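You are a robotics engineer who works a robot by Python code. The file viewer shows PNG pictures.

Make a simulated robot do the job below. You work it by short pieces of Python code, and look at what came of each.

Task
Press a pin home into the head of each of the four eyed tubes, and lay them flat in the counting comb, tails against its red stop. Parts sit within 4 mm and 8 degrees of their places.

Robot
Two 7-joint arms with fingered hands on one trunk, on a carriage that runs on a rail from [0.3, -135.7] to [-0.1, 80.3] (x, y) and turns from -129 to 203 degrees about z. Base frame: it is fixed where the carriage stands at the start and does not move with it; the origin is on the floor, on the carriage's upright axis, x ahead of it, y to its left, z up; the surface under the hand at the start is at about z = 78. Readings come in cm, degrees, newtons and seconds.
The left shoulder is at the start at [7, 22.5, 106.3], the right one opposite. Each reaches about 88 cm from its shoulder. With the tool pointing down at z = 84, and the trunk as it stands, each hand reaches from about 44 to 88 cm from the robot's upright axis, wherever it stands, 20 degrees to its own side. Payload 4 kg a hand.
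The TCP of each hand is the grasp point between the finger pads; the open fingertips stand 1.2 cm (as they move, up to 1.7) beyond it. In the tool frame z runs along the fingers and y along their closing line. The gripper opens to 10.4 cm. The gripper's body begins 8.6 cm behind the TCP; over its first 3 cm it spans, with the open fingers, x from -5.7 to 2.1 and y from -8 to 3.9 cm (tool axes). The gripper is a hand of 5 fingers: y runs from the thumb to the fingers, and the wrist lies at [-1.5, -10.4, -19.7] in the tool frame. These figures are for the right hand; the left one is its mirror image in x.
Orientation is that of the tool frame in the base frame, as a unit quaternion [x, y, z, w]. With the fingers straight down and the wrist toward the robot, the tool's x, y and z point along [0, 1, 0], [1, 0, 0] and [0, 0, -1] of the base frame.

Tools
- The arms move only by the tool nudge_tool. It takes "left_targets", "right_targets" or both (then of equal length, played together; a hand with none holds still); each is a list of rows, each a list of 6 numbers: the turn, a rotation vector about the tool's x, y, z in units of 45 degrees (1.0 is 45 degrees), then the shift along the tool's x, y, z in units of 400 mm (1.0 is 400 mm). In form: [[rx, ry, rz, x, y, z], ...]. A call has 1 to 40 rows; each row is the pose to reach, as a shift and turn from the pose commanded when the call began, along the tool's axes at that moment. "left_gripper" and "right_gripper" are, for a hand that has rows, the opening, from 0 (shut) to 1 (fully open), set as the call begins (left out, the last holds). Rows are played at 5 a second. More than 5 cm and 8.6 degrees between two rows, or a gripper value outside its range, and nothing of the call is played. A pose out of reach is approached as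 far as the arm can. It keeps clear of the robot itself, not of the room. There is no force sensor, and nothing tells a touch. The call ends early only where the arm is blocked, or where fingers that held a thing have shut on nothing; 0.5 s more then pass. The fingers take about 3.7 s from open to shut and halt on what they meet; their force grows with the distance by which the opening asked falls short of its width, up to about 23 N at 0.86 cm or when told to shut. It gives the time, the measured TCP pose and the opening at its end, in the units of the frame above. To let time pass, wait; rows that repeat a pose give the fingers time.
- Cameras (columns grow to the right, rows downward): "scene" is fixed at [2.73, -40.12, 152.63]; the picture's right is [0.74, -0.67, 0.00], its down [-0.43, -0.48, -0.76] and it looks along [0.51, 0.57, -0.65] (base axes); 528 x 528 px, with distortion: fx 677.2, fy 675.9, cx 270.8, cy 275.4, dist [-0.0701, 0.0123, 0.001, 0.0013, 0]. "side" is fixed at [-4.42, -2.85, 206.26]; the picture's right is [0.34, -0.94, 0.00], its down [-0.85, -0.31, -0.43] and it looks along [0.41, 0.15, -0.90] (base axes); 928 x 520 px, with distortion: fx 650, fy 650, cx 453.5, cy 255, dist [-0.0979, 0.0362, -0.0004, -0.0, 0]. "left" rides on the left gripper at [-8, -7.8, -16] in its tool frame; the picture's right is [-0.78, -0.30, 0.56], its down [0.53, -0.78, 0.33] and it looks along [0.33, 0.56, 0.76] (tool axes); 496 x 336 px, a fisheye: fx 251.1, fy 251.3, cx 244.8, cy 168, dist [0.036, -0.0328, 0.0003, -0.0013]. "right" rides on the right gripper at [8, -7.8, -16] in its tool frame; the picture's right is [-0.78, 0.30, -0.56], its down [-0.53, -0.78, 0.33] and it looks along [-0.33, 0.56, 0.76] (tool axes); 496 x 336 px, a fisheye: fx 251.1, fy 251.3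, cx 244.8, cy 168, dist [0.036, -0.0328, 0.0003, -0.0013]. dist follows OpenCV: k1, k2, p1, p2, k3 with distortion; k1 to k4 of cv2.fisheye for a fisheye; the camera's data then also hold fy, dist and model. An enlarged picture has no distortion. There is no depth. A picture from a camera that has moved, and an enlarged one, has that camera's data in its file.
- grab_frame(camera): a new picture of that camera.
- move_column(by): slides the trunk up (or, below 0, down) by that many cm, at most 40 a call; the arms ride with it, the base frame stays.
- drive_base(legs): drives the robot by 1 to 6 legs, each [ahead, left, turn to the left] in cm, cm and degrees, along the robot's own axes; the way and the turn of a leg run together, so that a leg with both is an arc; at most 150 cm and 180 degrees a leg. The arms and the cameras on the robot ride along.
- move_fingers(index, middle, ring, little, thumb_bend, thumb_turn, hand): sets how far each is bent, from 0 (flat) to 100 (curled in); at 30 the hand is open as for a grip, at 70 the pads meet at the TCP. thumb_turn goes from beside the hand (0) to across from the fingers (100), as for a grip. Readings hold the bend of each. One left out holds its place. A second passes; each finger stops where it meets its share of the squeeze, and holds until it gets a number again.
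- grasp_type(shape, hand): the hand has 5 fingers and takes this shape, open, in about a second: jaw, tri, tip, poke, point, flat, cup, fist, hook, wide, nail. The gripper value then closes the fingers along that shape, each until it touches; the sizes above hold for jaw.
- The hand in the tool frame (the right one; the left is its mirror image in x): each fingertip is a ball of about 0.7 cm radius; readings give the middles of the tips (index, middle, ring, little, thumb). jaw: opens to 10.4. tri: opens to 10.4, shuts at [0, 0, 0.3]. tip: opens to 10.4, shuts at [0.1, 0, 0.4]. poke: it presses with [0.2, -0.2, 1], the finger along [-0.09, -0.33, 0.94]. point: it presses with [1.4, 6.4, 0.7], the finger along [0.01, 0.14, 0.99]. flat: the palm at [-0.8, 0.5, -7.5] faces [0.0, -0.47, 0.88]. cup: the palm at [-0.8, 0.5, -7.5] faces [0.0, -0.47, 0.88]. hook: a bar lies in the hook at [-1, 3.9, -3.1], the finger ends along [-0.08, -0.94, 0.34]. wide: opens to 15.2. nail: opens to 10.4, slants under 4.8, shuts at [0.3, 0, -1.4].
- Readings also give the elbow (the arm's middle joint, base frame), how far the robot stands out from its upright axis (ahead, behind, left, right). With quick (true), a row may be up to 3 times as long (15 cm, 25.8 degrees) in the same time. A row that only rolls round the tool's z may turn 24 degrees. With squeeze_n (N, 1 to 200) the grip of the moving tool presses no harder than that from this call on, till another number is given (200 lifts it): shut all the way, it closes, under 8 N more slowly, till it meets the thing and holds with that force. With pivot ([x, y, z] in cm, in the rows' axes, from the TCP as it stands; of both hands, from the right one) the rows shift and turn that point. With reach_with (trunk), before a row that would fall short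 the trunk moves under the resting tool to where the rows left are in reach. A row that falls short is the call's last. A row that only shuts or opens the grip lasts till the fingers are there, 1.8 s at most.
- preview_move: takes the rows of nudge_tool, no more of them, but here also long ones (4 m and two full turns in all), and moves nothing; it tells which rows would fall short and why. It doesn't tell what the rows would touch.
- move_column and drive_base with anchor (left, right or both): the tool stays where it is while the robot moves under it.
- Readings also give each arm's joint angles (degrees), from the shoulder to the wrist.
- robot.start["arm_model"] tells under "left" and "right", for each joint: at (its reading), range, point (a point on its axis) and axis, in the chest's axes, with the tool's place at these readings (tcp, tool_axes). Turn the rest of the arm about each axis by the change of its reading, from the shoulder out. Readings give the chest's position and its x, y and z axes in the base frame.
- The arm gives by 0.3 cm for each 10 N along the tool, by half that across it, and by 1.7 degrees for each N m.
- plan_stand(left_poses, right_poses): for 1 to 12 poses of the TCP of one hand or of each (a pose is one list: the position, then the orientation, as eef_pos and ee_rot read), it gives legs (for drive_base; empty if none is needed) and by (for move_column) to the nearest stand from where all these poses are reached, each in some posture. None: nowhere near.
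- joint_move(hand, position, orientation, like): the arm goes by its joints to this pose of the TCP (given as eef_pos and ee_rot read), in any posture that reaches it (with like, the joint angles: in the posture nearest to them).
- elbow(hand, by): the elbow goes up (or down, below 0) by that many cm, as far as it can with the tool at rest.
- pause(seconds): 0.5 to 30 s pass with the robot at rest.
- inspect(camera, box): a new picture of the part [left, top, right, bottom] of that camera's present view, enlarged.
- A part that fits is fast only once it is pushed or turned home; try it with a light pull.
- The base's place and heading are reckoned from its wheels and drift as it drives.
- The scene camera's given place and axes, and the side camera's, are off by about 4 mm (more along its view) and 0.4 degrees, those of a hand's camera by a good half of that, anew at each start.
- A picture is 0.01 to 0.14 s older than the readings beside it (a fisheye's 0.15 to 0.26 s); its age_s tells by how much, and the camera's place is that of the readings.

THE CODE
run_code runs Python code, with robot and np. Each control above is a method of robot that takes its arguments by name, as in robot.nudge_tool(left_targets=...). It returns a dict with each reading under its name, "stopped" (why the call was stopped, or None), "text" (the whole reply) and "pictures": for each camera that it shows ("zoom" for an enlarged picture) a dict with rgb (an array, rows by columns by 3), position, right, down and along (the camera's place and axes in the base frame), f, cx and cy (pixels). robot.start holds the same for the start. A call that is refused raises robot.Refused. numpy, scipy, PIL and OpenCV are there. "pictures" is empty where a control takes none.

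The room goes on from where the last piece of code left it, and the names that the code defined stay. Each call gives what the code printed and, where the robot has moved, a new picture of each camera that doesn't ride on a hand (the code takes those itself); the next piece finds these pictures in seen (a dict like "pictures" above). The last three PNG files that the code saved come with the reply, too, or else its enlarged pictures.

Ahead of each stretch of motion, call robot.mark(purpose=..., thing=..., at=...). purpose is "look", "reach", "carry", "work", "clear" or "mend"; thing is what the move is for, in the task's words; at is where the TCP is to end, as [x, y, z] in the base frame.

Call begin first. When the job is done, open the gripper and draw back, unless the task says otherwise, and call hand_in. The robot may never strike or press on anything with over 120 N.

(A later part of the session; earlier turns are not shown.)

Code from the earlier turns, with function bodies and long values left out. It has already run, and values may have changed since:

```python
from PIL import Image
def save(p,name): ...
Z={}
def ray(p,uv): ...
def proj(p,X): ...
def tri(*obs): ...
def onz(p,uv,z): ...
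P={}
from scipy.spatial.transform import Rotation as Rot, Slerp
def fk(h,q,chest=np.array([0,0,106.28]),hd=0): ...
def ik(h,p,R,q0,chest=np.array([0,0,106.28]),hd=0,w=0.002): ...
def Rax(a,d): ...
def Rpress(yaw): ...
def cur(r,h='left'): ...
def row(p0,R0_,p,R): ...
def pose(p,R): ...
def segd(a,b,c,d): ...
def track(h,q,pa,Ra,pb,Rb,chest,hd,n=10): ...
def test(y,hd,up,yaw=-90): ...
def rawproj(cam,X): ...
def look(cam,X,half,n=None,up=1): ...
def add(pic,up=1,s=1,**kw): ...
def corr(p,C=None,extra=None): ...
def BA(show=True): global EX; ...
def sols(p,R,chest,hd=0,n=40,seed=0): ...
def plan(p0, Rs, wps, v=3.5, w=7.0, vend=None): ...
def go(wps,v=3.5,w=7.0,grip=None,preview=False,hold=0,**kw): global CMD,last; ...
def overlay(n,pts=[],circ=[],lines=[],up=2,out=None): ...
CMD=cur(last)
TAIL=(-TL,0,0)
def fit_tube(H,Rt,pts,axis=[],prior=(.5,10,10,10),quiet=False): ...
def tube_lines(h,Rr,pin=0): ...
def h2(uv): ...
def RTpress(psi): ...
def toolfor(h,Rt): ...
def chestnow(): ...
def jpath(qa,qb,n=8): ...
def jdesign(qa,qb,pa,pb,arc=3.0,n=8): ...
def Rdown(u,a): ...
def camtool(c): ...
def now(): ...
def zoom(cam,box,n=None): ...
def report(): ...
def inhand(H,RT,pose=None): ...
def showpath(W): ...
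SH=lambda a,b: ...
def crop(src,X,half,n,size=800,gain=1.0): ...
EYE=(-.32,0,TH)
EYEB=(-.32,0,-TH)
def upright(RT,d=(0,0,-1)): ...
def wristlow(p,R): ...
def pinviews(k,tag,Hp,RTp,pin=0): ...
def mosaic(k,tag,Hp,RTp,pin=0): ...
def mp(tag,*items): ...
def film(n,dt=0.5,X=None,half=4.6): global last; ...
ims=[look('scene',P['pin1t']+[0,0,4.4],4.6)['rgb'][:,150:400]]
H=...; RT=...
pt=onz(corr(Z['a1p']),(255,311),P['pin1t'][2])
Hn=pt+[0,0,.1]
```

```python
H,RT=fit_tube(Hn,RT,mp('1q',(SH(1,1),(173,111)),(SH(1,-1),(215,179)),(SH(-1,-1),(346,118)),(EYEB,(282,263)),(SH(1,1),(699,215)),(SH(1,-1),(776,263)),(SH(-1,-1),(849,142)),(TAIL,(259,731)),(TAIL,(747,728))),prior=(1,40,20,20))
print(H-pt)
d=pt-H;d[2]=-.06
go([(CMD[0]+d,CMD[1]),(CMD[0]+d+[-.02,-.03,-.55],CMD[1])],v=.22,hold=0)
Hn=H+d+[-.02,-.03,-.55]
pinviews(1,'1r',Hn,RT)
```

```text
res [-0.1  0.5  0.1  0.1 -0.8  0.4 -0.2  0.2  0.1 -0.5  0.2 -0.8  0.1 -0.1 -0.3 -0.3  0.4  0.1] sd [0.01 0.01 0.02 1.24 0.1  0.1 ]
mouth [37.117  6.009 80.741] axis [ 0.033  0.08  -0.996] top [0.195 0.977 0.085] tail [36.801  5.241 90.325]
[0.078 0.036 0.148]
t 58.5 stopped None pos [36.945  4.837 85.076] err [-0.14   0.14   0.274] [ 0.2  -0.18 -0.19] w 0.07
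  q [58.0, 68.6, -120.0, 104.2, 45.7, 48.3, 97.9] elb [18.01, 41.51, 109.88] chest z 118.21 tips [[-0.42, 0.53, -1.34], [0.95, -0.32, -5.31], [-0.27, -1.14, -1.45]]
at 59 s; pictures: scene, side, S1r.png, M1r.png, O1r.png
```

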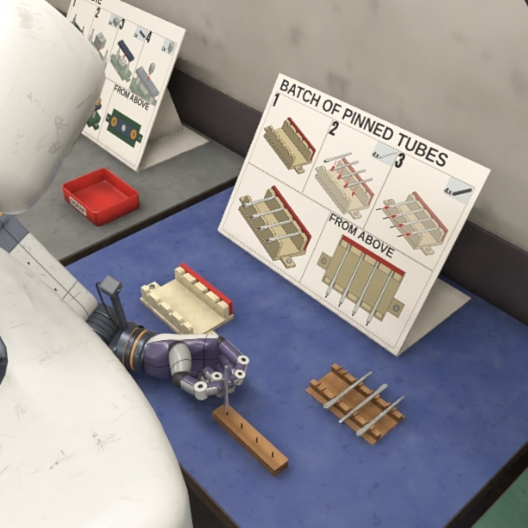

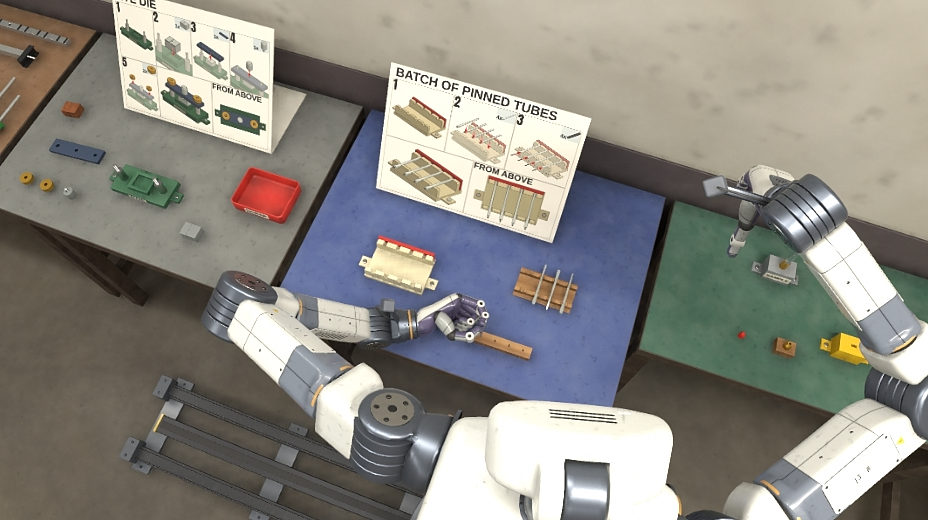

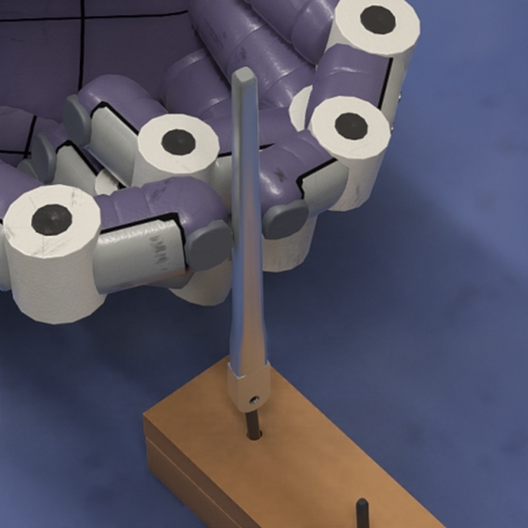

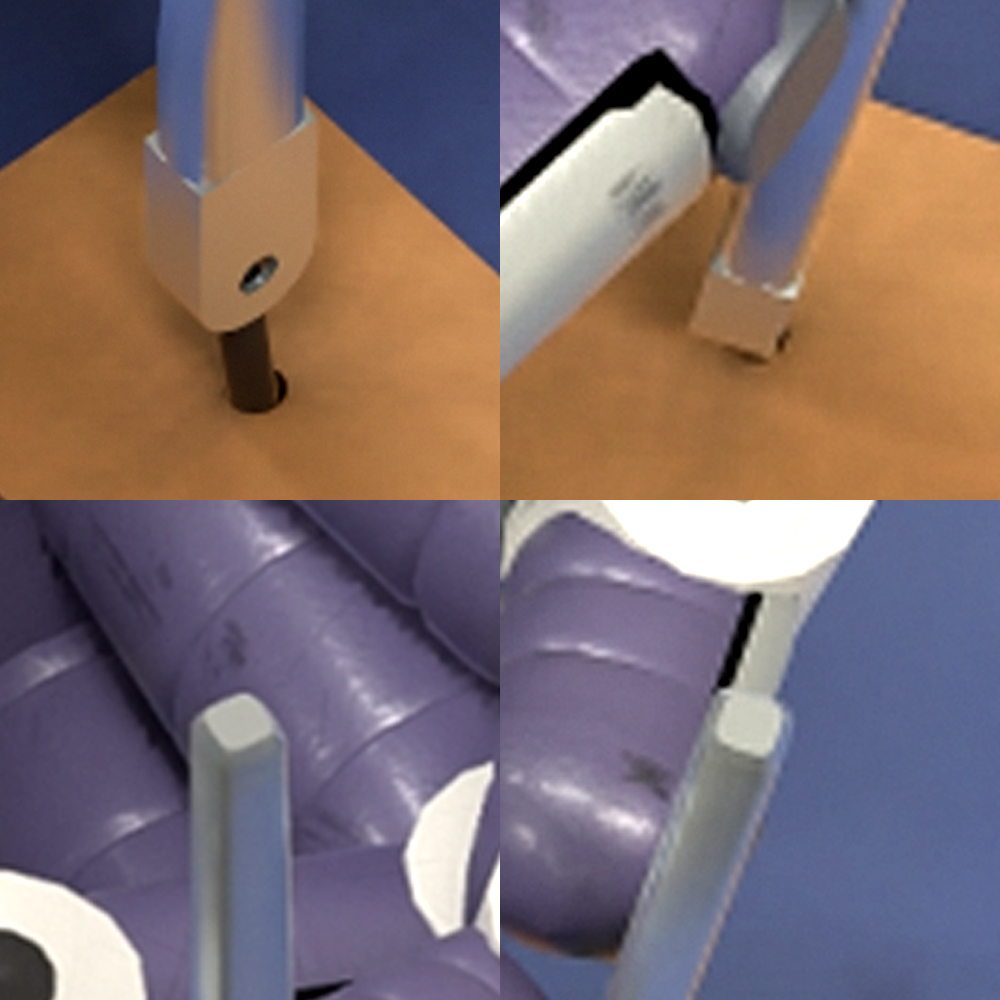

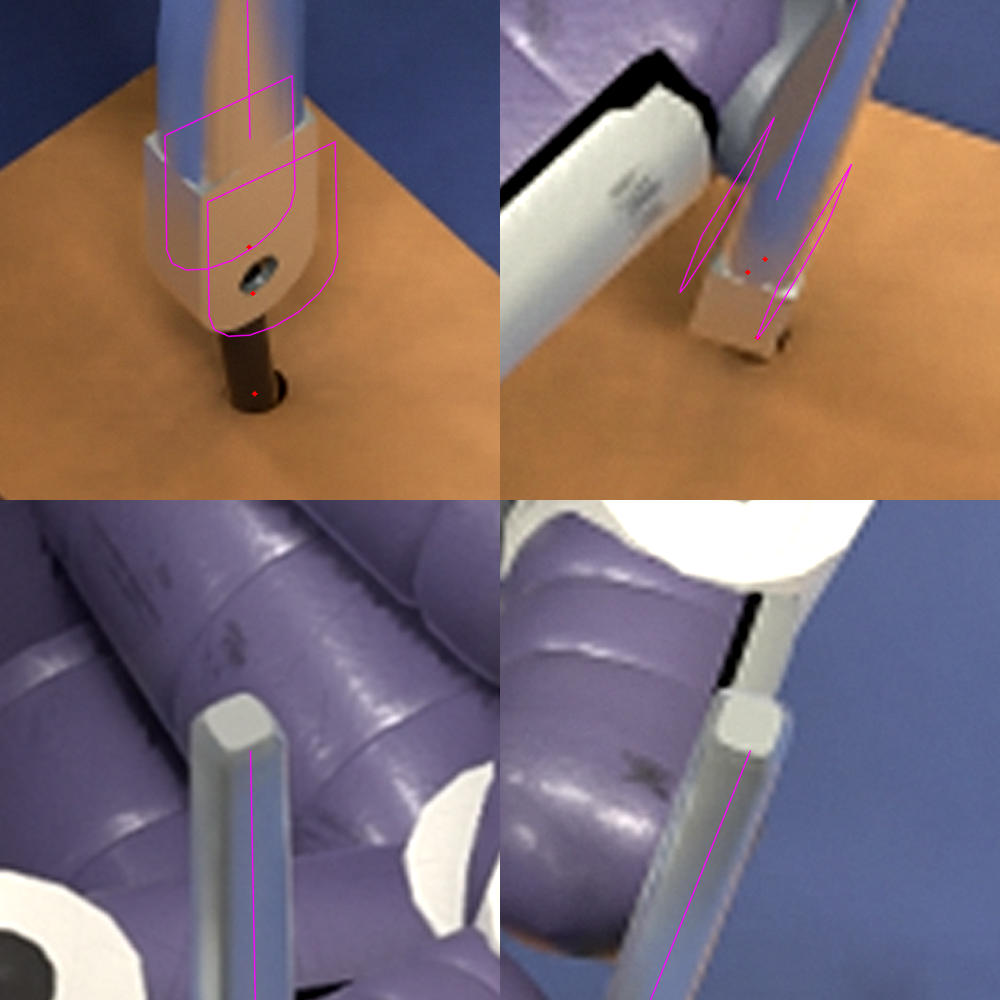

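```python
H,RT=fit_tube(Hn,RT,mp('1r',(SH(1,1),(145,139)),(SH(1,-1),(201,197)),(SH(-1,-1),(317,120)),(EYEB,(259,274)),(SH(1,1),(711,266)),(SH(1,-1),(794,298)),(TAIL,(238,722)),(TAIL,(751,724))),prior=(1,40,20,20))
print(H-P['pin1b']);inhand(H,RT)
robot.mark(purpose='work',thing='pin into first eyed tube',at=list(CMD[0]+[0,0,-.6]))
pinch=H-5.1*RT[:,0];d=P['pin1b']-pinch;d[2]=P['pin1b'][2]-H[2];print(d,CMD[0]+d+CMD[1]@[5.8,2,-9])
go([(CMD[0]+d*[1,1,.3],CMD[1]),(CMD[0]+d,CMD[1])],v=.2,hold=1,squeeze_n=5)
pinviews(1,'1s',P['pin1b'],upright(RT))
```

```text
res [-0.   0.2  0.2  0.3 -0.6  0.1 -0.   0.4 -0.2 -0.6  0.2 -0.5  1.7 -1.7 -0.8  2.2] sd [0.01 0.02 0.02 1.6  0.11 0.1 ]
mouth [36.867  5.896 80.333] axis [ 0.017  0.073 -0.997] top [0.011 0.997 0.073] tail [36.701  5.196 89.926]
[-0.053  0.055  0.726]
in hand: mouth [ 4.472  0.032 -1.205] axis [ 0.991  0.102 -0.087] top [-0.071 -0.15  -0.986] at x=0 [ 0.    -0.428 -0.814]
[ 0.141  0.316 -0.726] [40.013 13.614 78.   ]
t 60.4 stopped None pos [37.199  5.031 84.424] err [-0.027  0.018  0.349] [ 0.25 -0.23 -0.24] w 0.0
  q [57.2, 67.6, -119.9, 102.4, 45.7, 49.5, 98.1] elb [18.72, 41.02, 109.82] chest z 118.21 tips [[-0.44, 0.52, -1.37], [0.85, -0.29, -5.63], [-0.3, -1.1, -1.32]]
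at 61 s; pictures: scene, side, S1s.png, M1s.png, O1s.png
```

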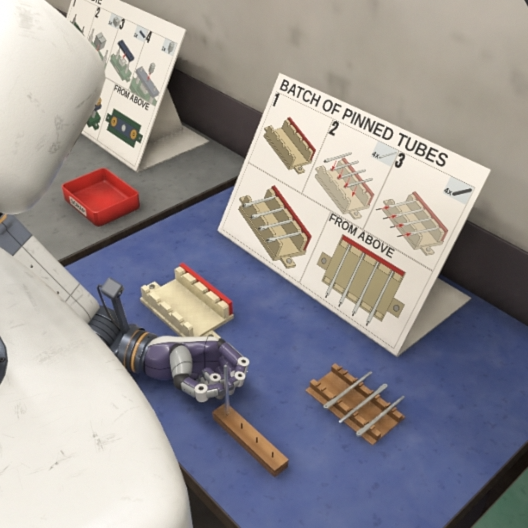

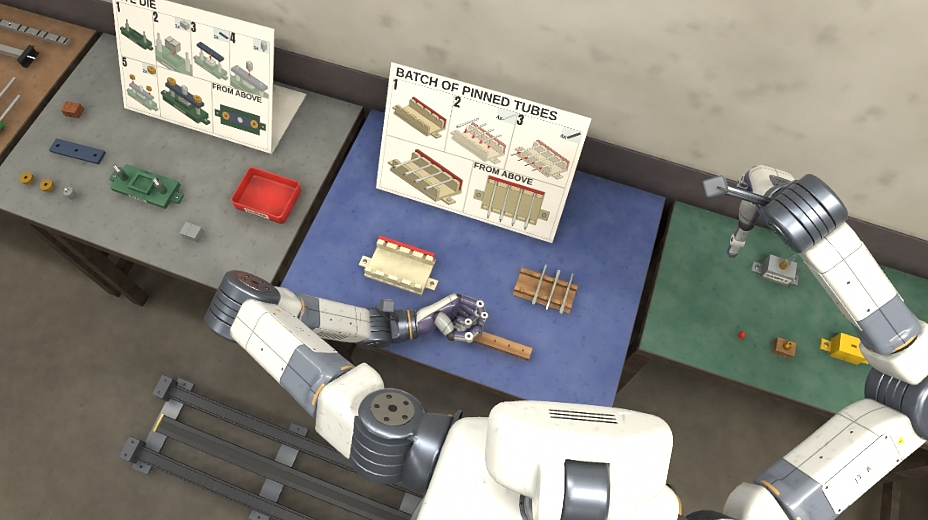

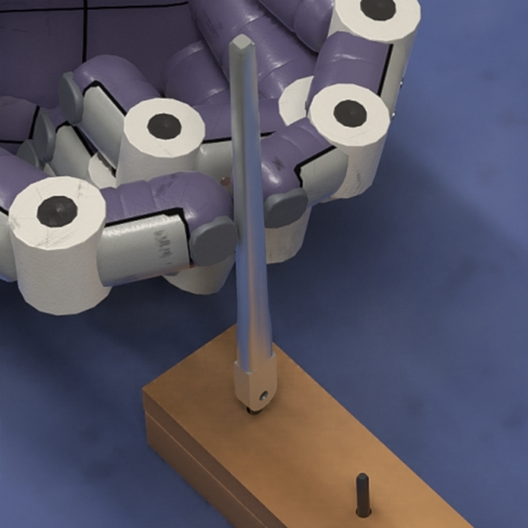

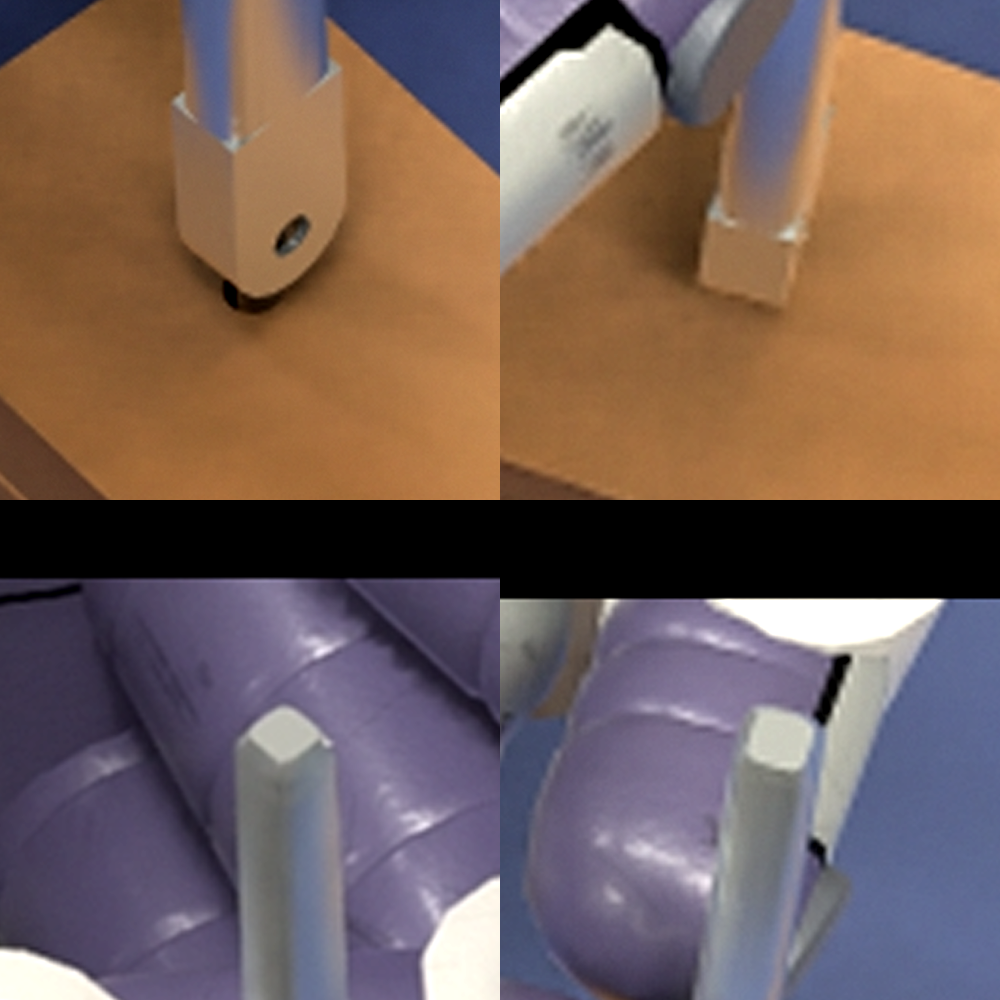

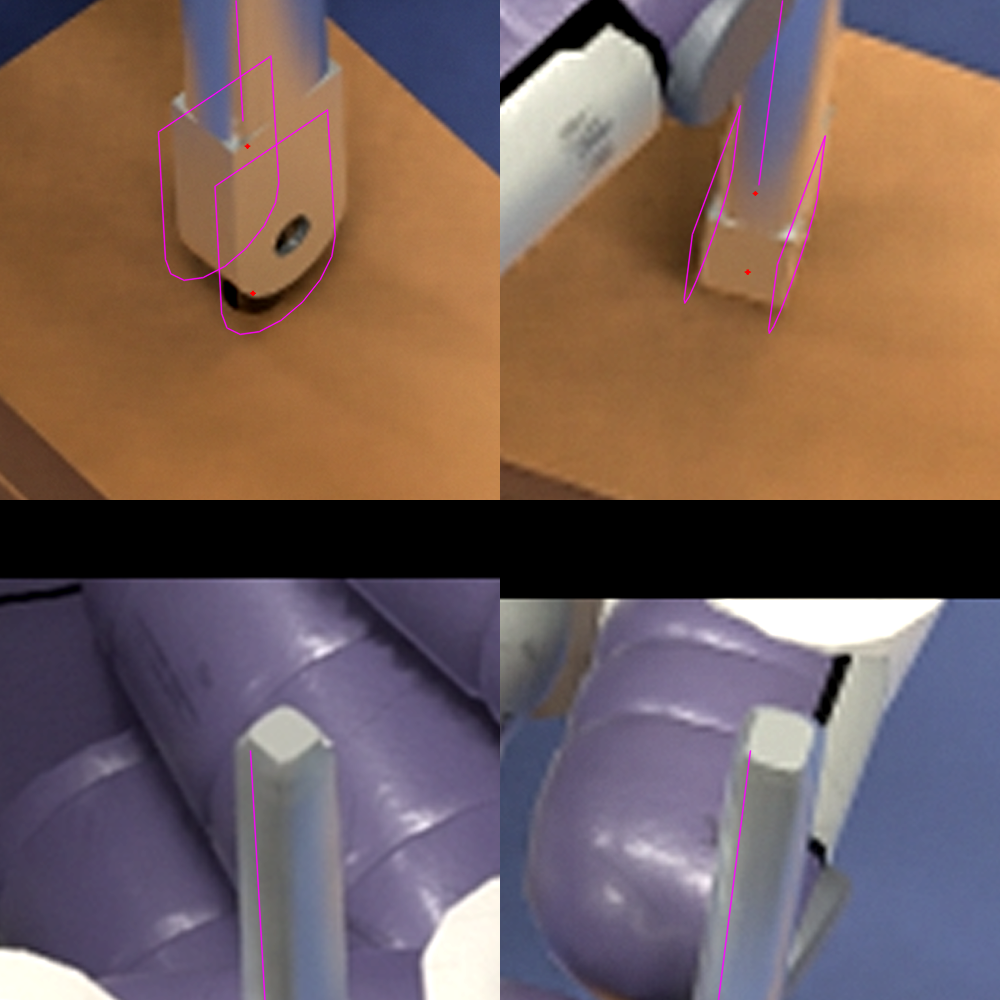

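```python
H,RT=fit_tube(P['pin1b'],RT,mp('1s',(SH(1,1),(172,102)),(SH(1,-1),(233,152)),(SH(-1,-1),(342,70)),(EYEB,(292,234)),(SH(1,1),(706,223)),(SH(1,-1),(796,243)),(SH(-1,-1),(836,109)),(TAIL,(283,734)),(TAIL,(780,739))),prior=(1,40,20,20))
print(H-P['pin1b']);inhand(H,RT)
def about(pose,c,Rr): return (c+Rr@(pose[0]-c),Rr@pose[1])
pinch=CMD[0]+CMD[1]@[-.4,-.4,-.8]+[0,0,.25]
Rr=Rot.from_rotvec(np.radians(10)*CMD[1][:,1]).as_matrix()
w1=about(CMD,pinch,Rr);print('palm',w1[0]+w1[1]@[5.8,2,-9])
assert (w1[0]+w1[1]@[5.8,2,-9])[2]>79
go([w1,(w1[0]+[0,0,-.35],w1[1])],v=.12,w=2.5,hold=1,squeeze_n=10)
pinviews(1,'1t',P['pin1b'],upright(RT))
```

```text
res [-0.3  0.5 -0.1  0.7 -1.   0.5 -0.3  1.1  0.8 -1.9  0.1 -0.8 -0.6 -0.4 -1.8 -0.6  1.7 -0.5] sd [0.01 0.01 0.02 1.25 0.11 0.11]
mouth [36.97   5.822 79.825] axis [ 0.002  0.014 -1.   ] top [-0.067  0.998  0.013] tail [36.956  5.691 89.444]
[ 0.05  -0.019  0.218]
in hand: mouth [ 4.257  0.033 -0.811] axis [ 0.995  0.096 -0.026] top [-0.004 -0.221 -0.975] at x=0 [ 0.    -0.377 -0.701]
palm [40.314 14.593 79.503]
t 62.6 stopped None pos [37.175  5.258 84.033] err [-0.058  0.121  0.437] [-0.12 -0.29 -0.52] w 0.0
  q [61.0, 71.2, -119.9, 107.0, 42.3, 38.7, 96.1] elb [17.42, 42.24, 111.11] chest z 118.21 tips [[-0.44, 0.52, -1.37], [0.91, -0.18, -5.78], [-0.34, -1.13, -1.46]]
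at 63 s; pictures: scene, side, S1t.png, M1t.png, O1t.png
```

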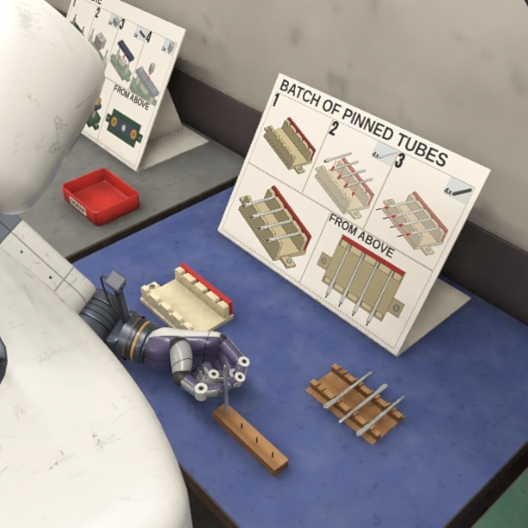

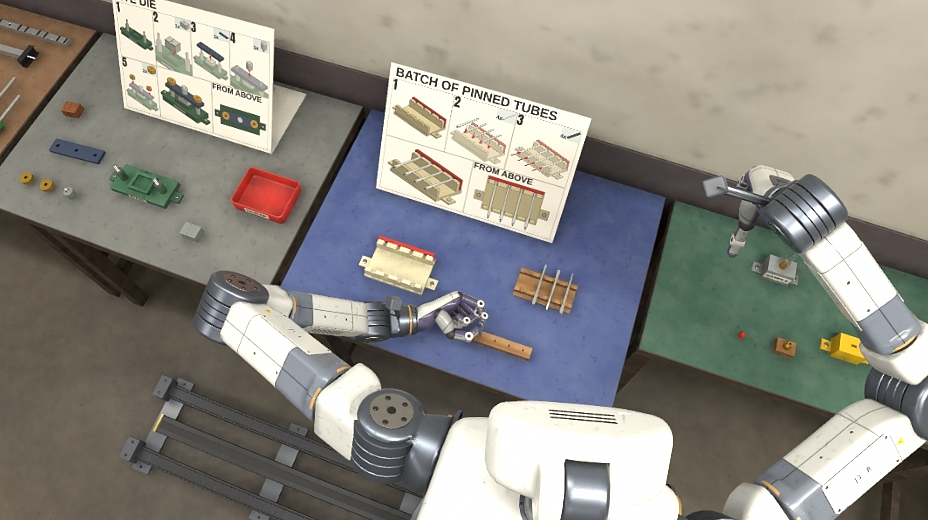

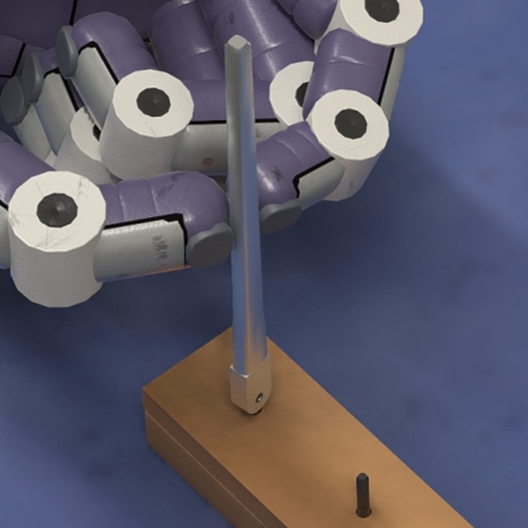

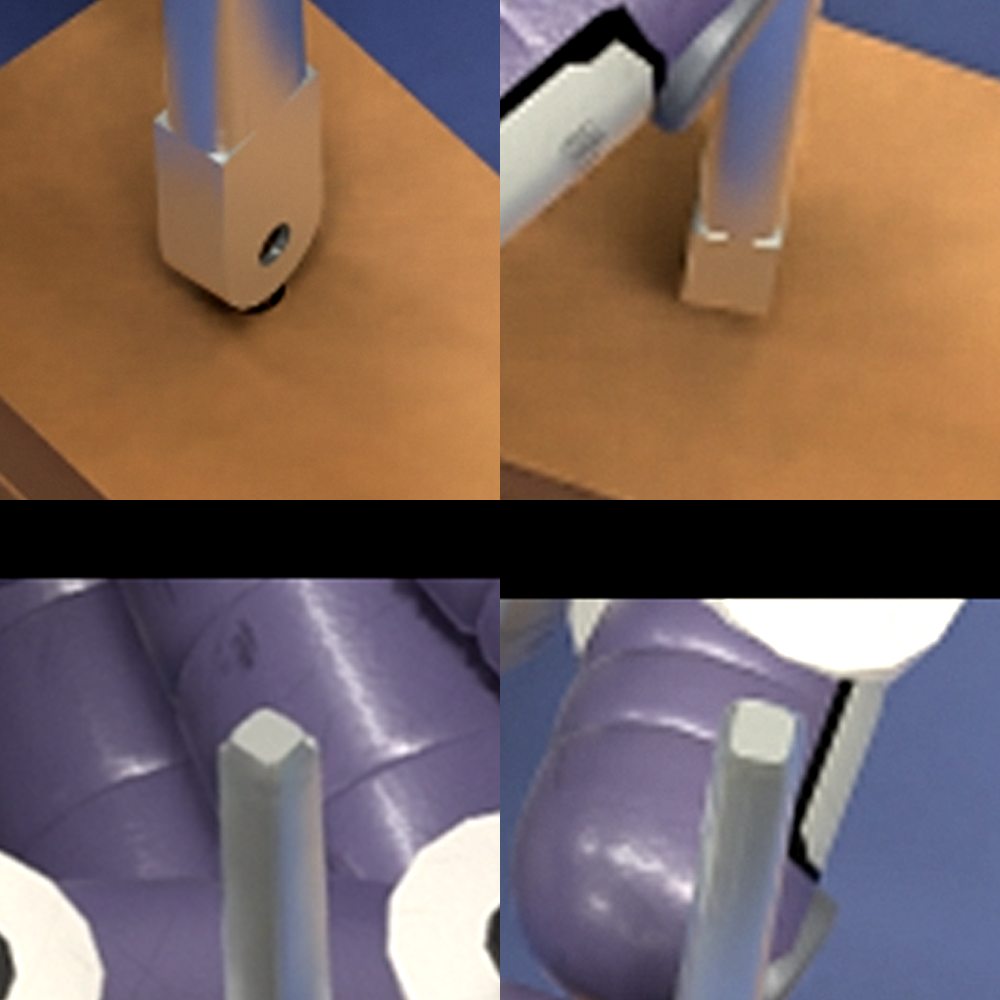

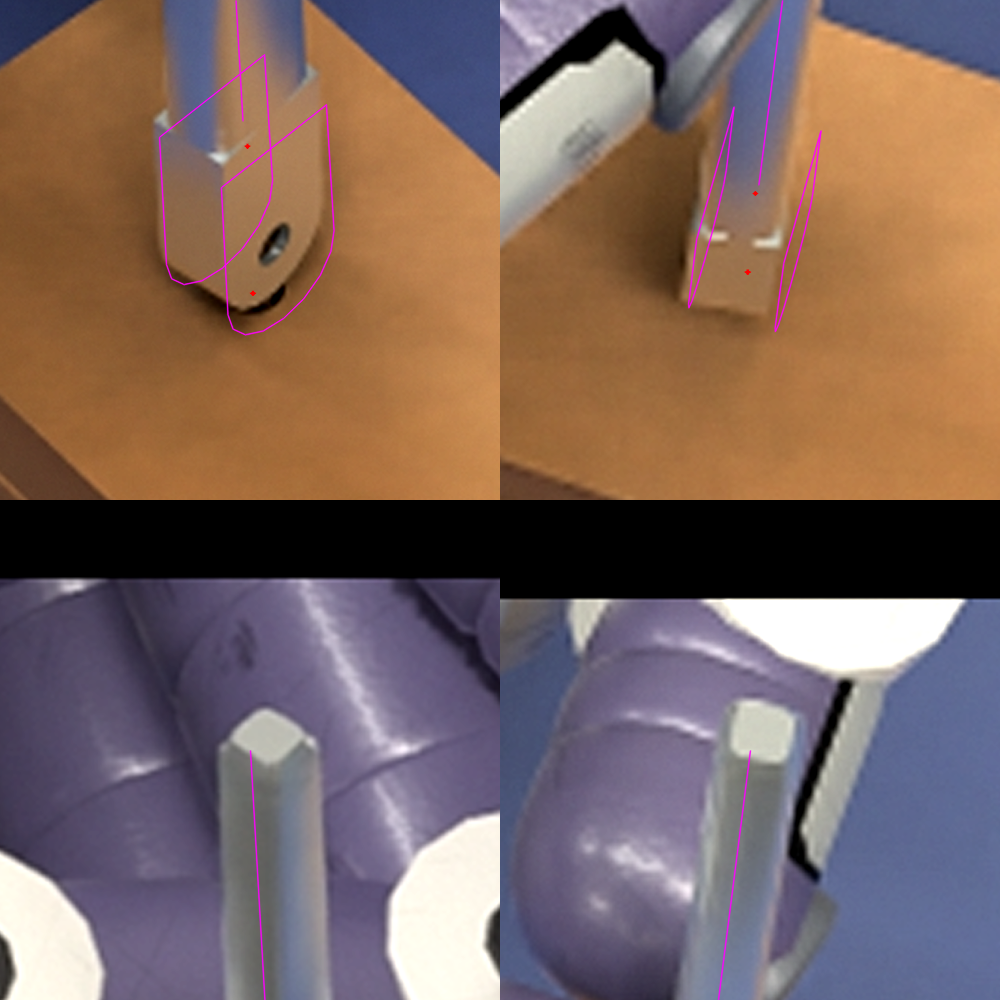

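```python
H,RT=fit_tube(P['pin1b'],RT,mp('1t',(SH(1,1),(152,123)),(SH(1,-1),(221,166)),(SH(-1,-1),(319,74)),(EYEB,(275,244)),(SH(1,1),(693,236)),(SH(1,-1),(782,248)),(TAIL,(267,735)),(TAIL,(761,731))),prior=(1,40,20,20))
print(H-P['pin1b']);inhand(H,RT)
go([(CMD[0]+[0,0,.62],CMD[1])],v=.2,hold=1)
pinviews(1,'1u',H+[0,0,.5],RT)
```

```text
res [ 0.4 -0.1  0.6  0.1 -1.   0.2 -0.3  0.7 -0.1 -0.7 -0.  -0.2 -0.3 -0.5  0.5  0.3] sd [0.01 0.02 0.02 1.62 0.11 0.11]
mouth [36.919  5.913 79.698] axis [-0.007  0.011 -1.   ] top [-0.191  0.982  0.012] tail [36.987  5.808 89.317]
[-0.002  0.072  0.091]
in hand: mouth [ 3.986 -0.053 -0.074] axis [0.985 0.088 0.151] top [ 0.172 -0.34  -0.924] at x=0 [ 0.    -0.408 -0.687]
t 64.4 stopped None pos [37.255  5.219 84.586] err [0.021 0.082 0.369] [-0.03 -0.24 -0.34] w 0.0
  q [61.7, 72.0, -119.9, 108.0, 41.8, 38.0, 96.8] elb [17.02, 42.41, 111.31] chest z 118.21 tips [[-0.41, 0.56, -1.18], [0.91, -0.18, -5.78], [-0.18, -1.03, -1.51]]
at 65 s; pictures: scene, side, S1u.png, M1u.png, O1u.png
```

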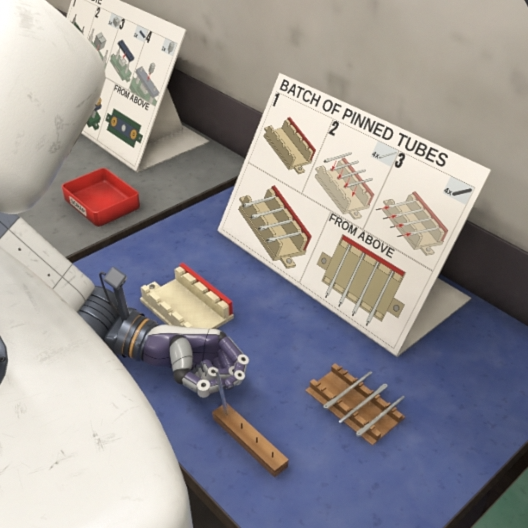

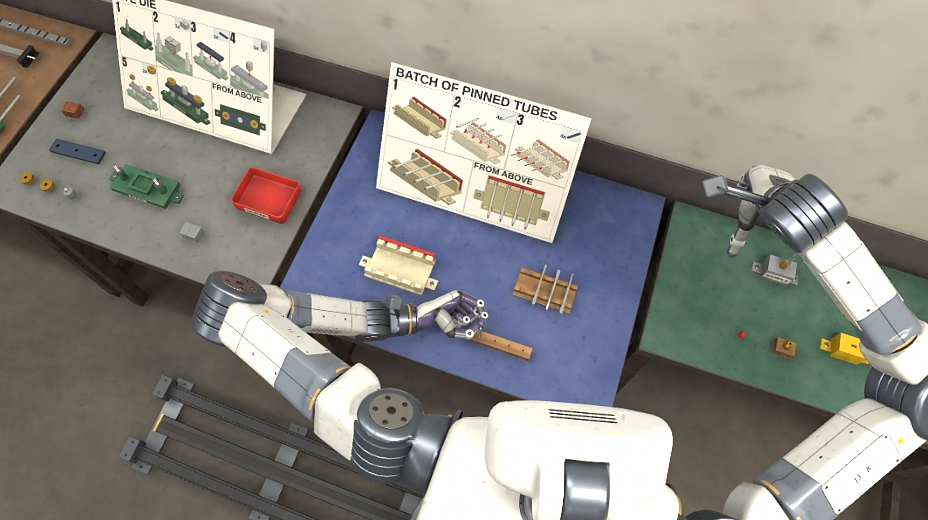

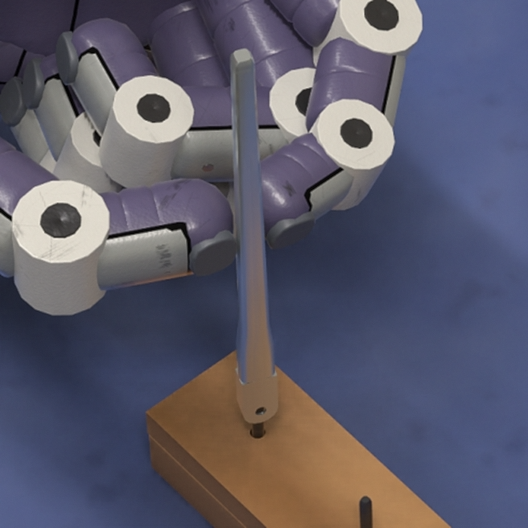

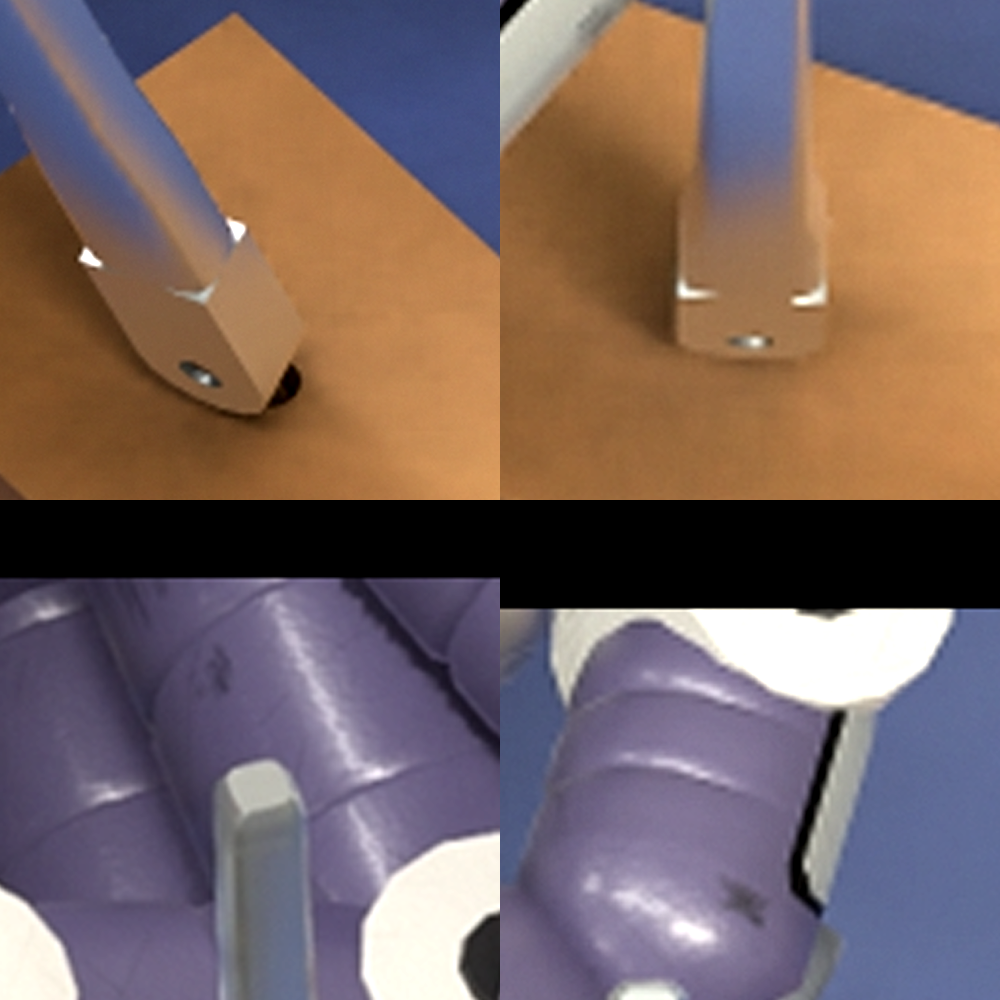

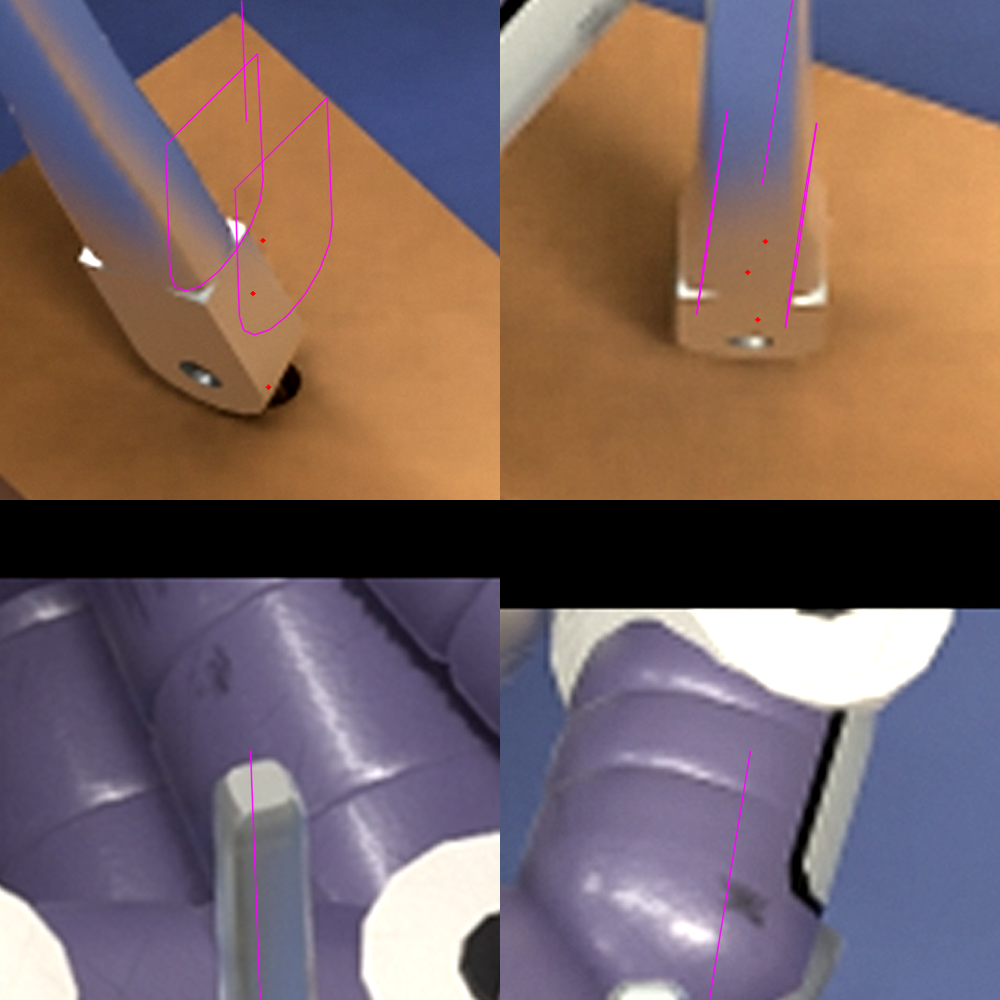

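```python
last=robot.pause(seconds=0.5);report()
look('scene',P['pin1b']+[-.8,0,4],4.8,'S1v',2);look('side',P['pin1b']+[-.5,0,2],3,'D1v');look('scene',P['pin1b']+[0,0,.5],1.6,'T1v',2)
```

```text
t 65.5 stopped None pos [37.254  5.22  84.573] err [0.021 0.083 0.357] [-0.03 -0.25 -0.34] w 0.0
  q [61.6, 72.0, -119.9, 108.0, 41.8, 38.0, 96.8] elb [17.02, 42.41, 111.31] chest z 118.21 tips [[-0.44, 0.36, -1.3], [0.84, -0.29, -5.79], [-0.17, -0.73, -1.63]]
at 65 s; pictures: scene, side, S1v.png, D1v.png, T1v.png
```

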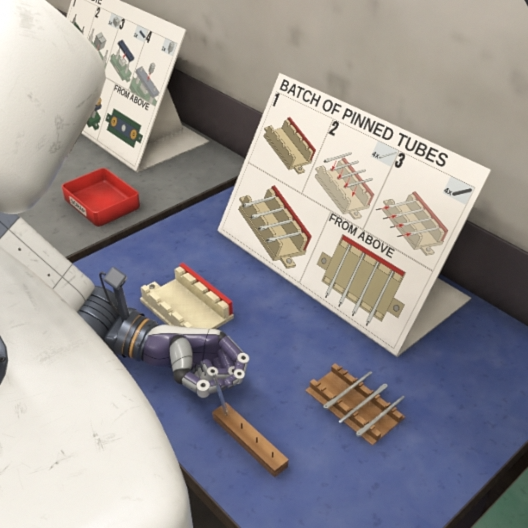

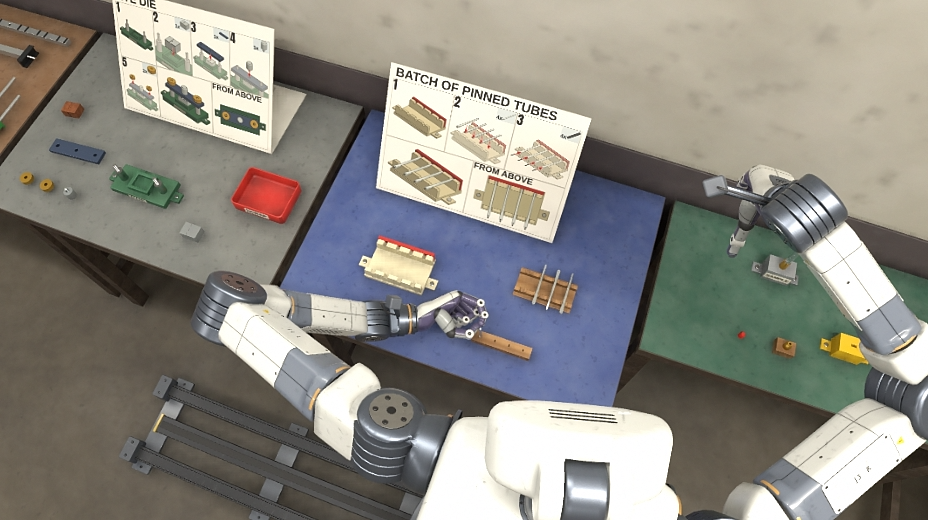

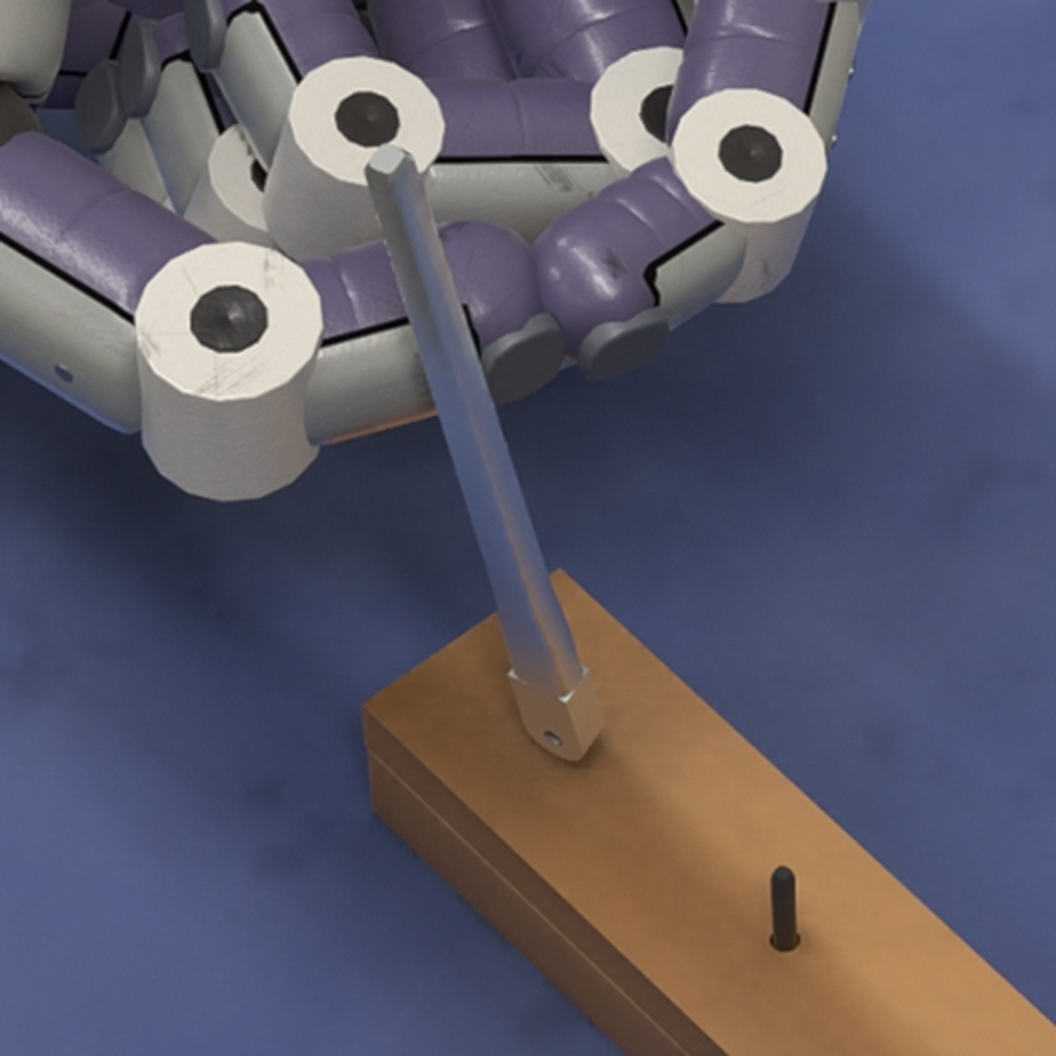

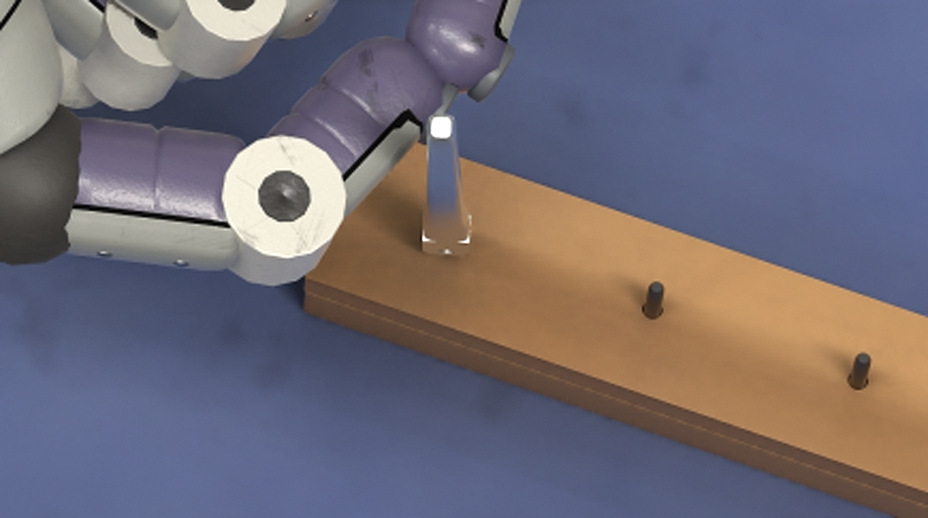

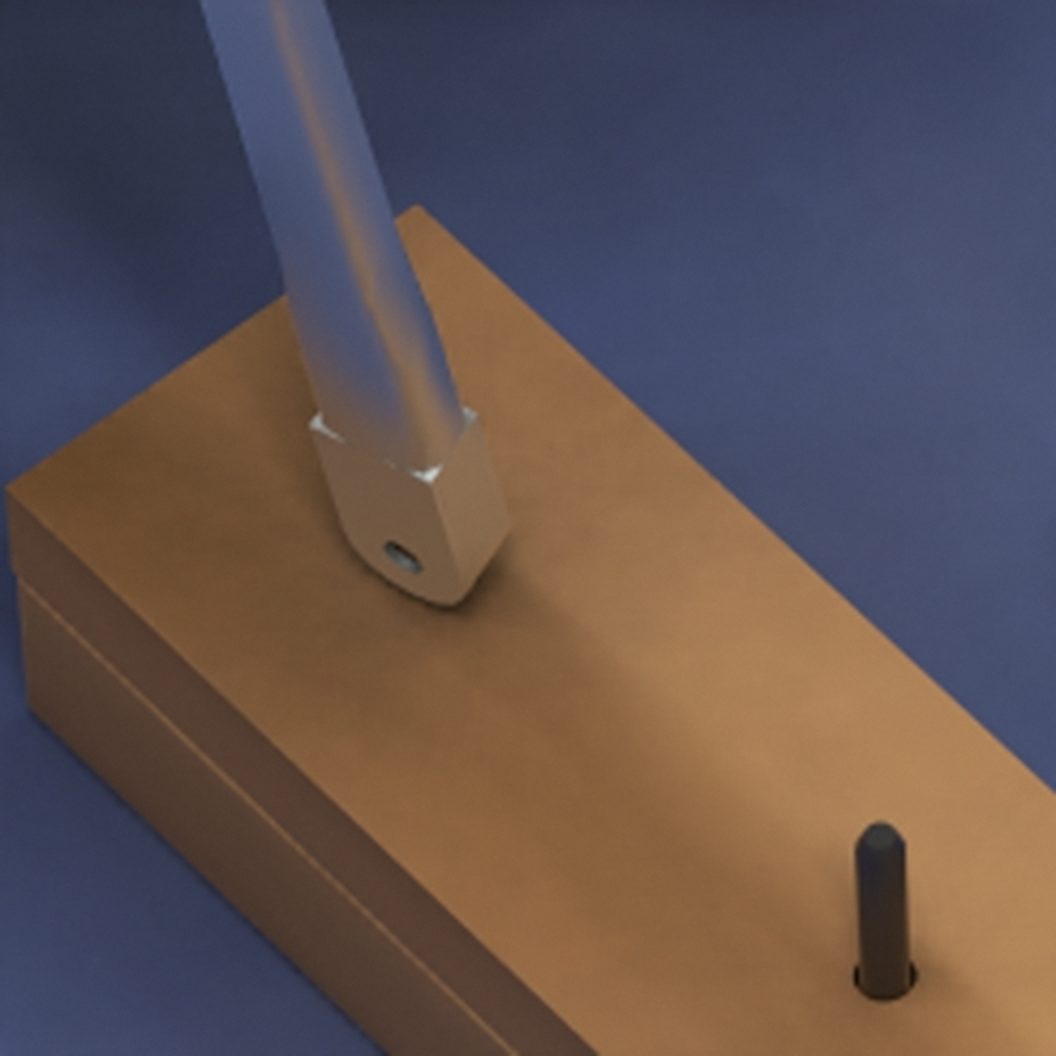

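```python
crop('D1v',P['pin1b']+[0,0,.6],1.1,'F1v',gain=1.5)
H,RT=fit_tube(P['pin1b'],RTpress(0),[(TAIL,'S1v',h2((387,160)),1),(TAIL,'D1v',(441.5,126.5),1),(EYE,'T1v',h2((402,556)),1.5),(SH(1,1),'T1v',h2((430,483)),1.5),(SH(-1,1),'T1v',h2((309,425)),1.5),(SH(1,-1),'T1v',h2((479,414)),1.5),(SH(1,1),'D1v',(471,242),1.5),(SH(-1,1),'D1v',(422,240),1.5),(EYE,'D1v',(446,251),1.5)],prior=(1,40,30,30))
print(H-P['pin1b']);inhand(H,RT)
look('scene',P['pin2b'],6.5,'blk');overlay('blk',pts=[P[k] for k in P if k[:3] in('blk','pin')],lines=tube_lines(H,RT),out='blk')
crop('S1u',P['pin1b']+[0,0,.6],1.1,'F1u',gain=1.5)
```

```text
res [-0.3 -0.9  0.5  0.4  0.4  0.5 -0.3 -0.1  1.   0.4 -0.5 -0.2 -1.7  0.1  0.5 -0.1  0.  -0.2] sd [0.01 0.01 0.02 1.21 0.08 0.12]
mouth [36.882  5.862 79.712] axis [ 0.174  0.01  -0.985] top [-0.945 -0.281 -0.17 ] tail [35.209  5.763 89.185]
[-0.039  0.021  0.105]
in hand: mouth [ 4.575 -0.023  0.079] axis [0.957 0.264 0.119] top [ 0.183 -0.869  0.459] at x=0 [ 0.    -1.287 -0.491]
at 65 s; pictures: F1v.png, blk.png, F1u.png
```

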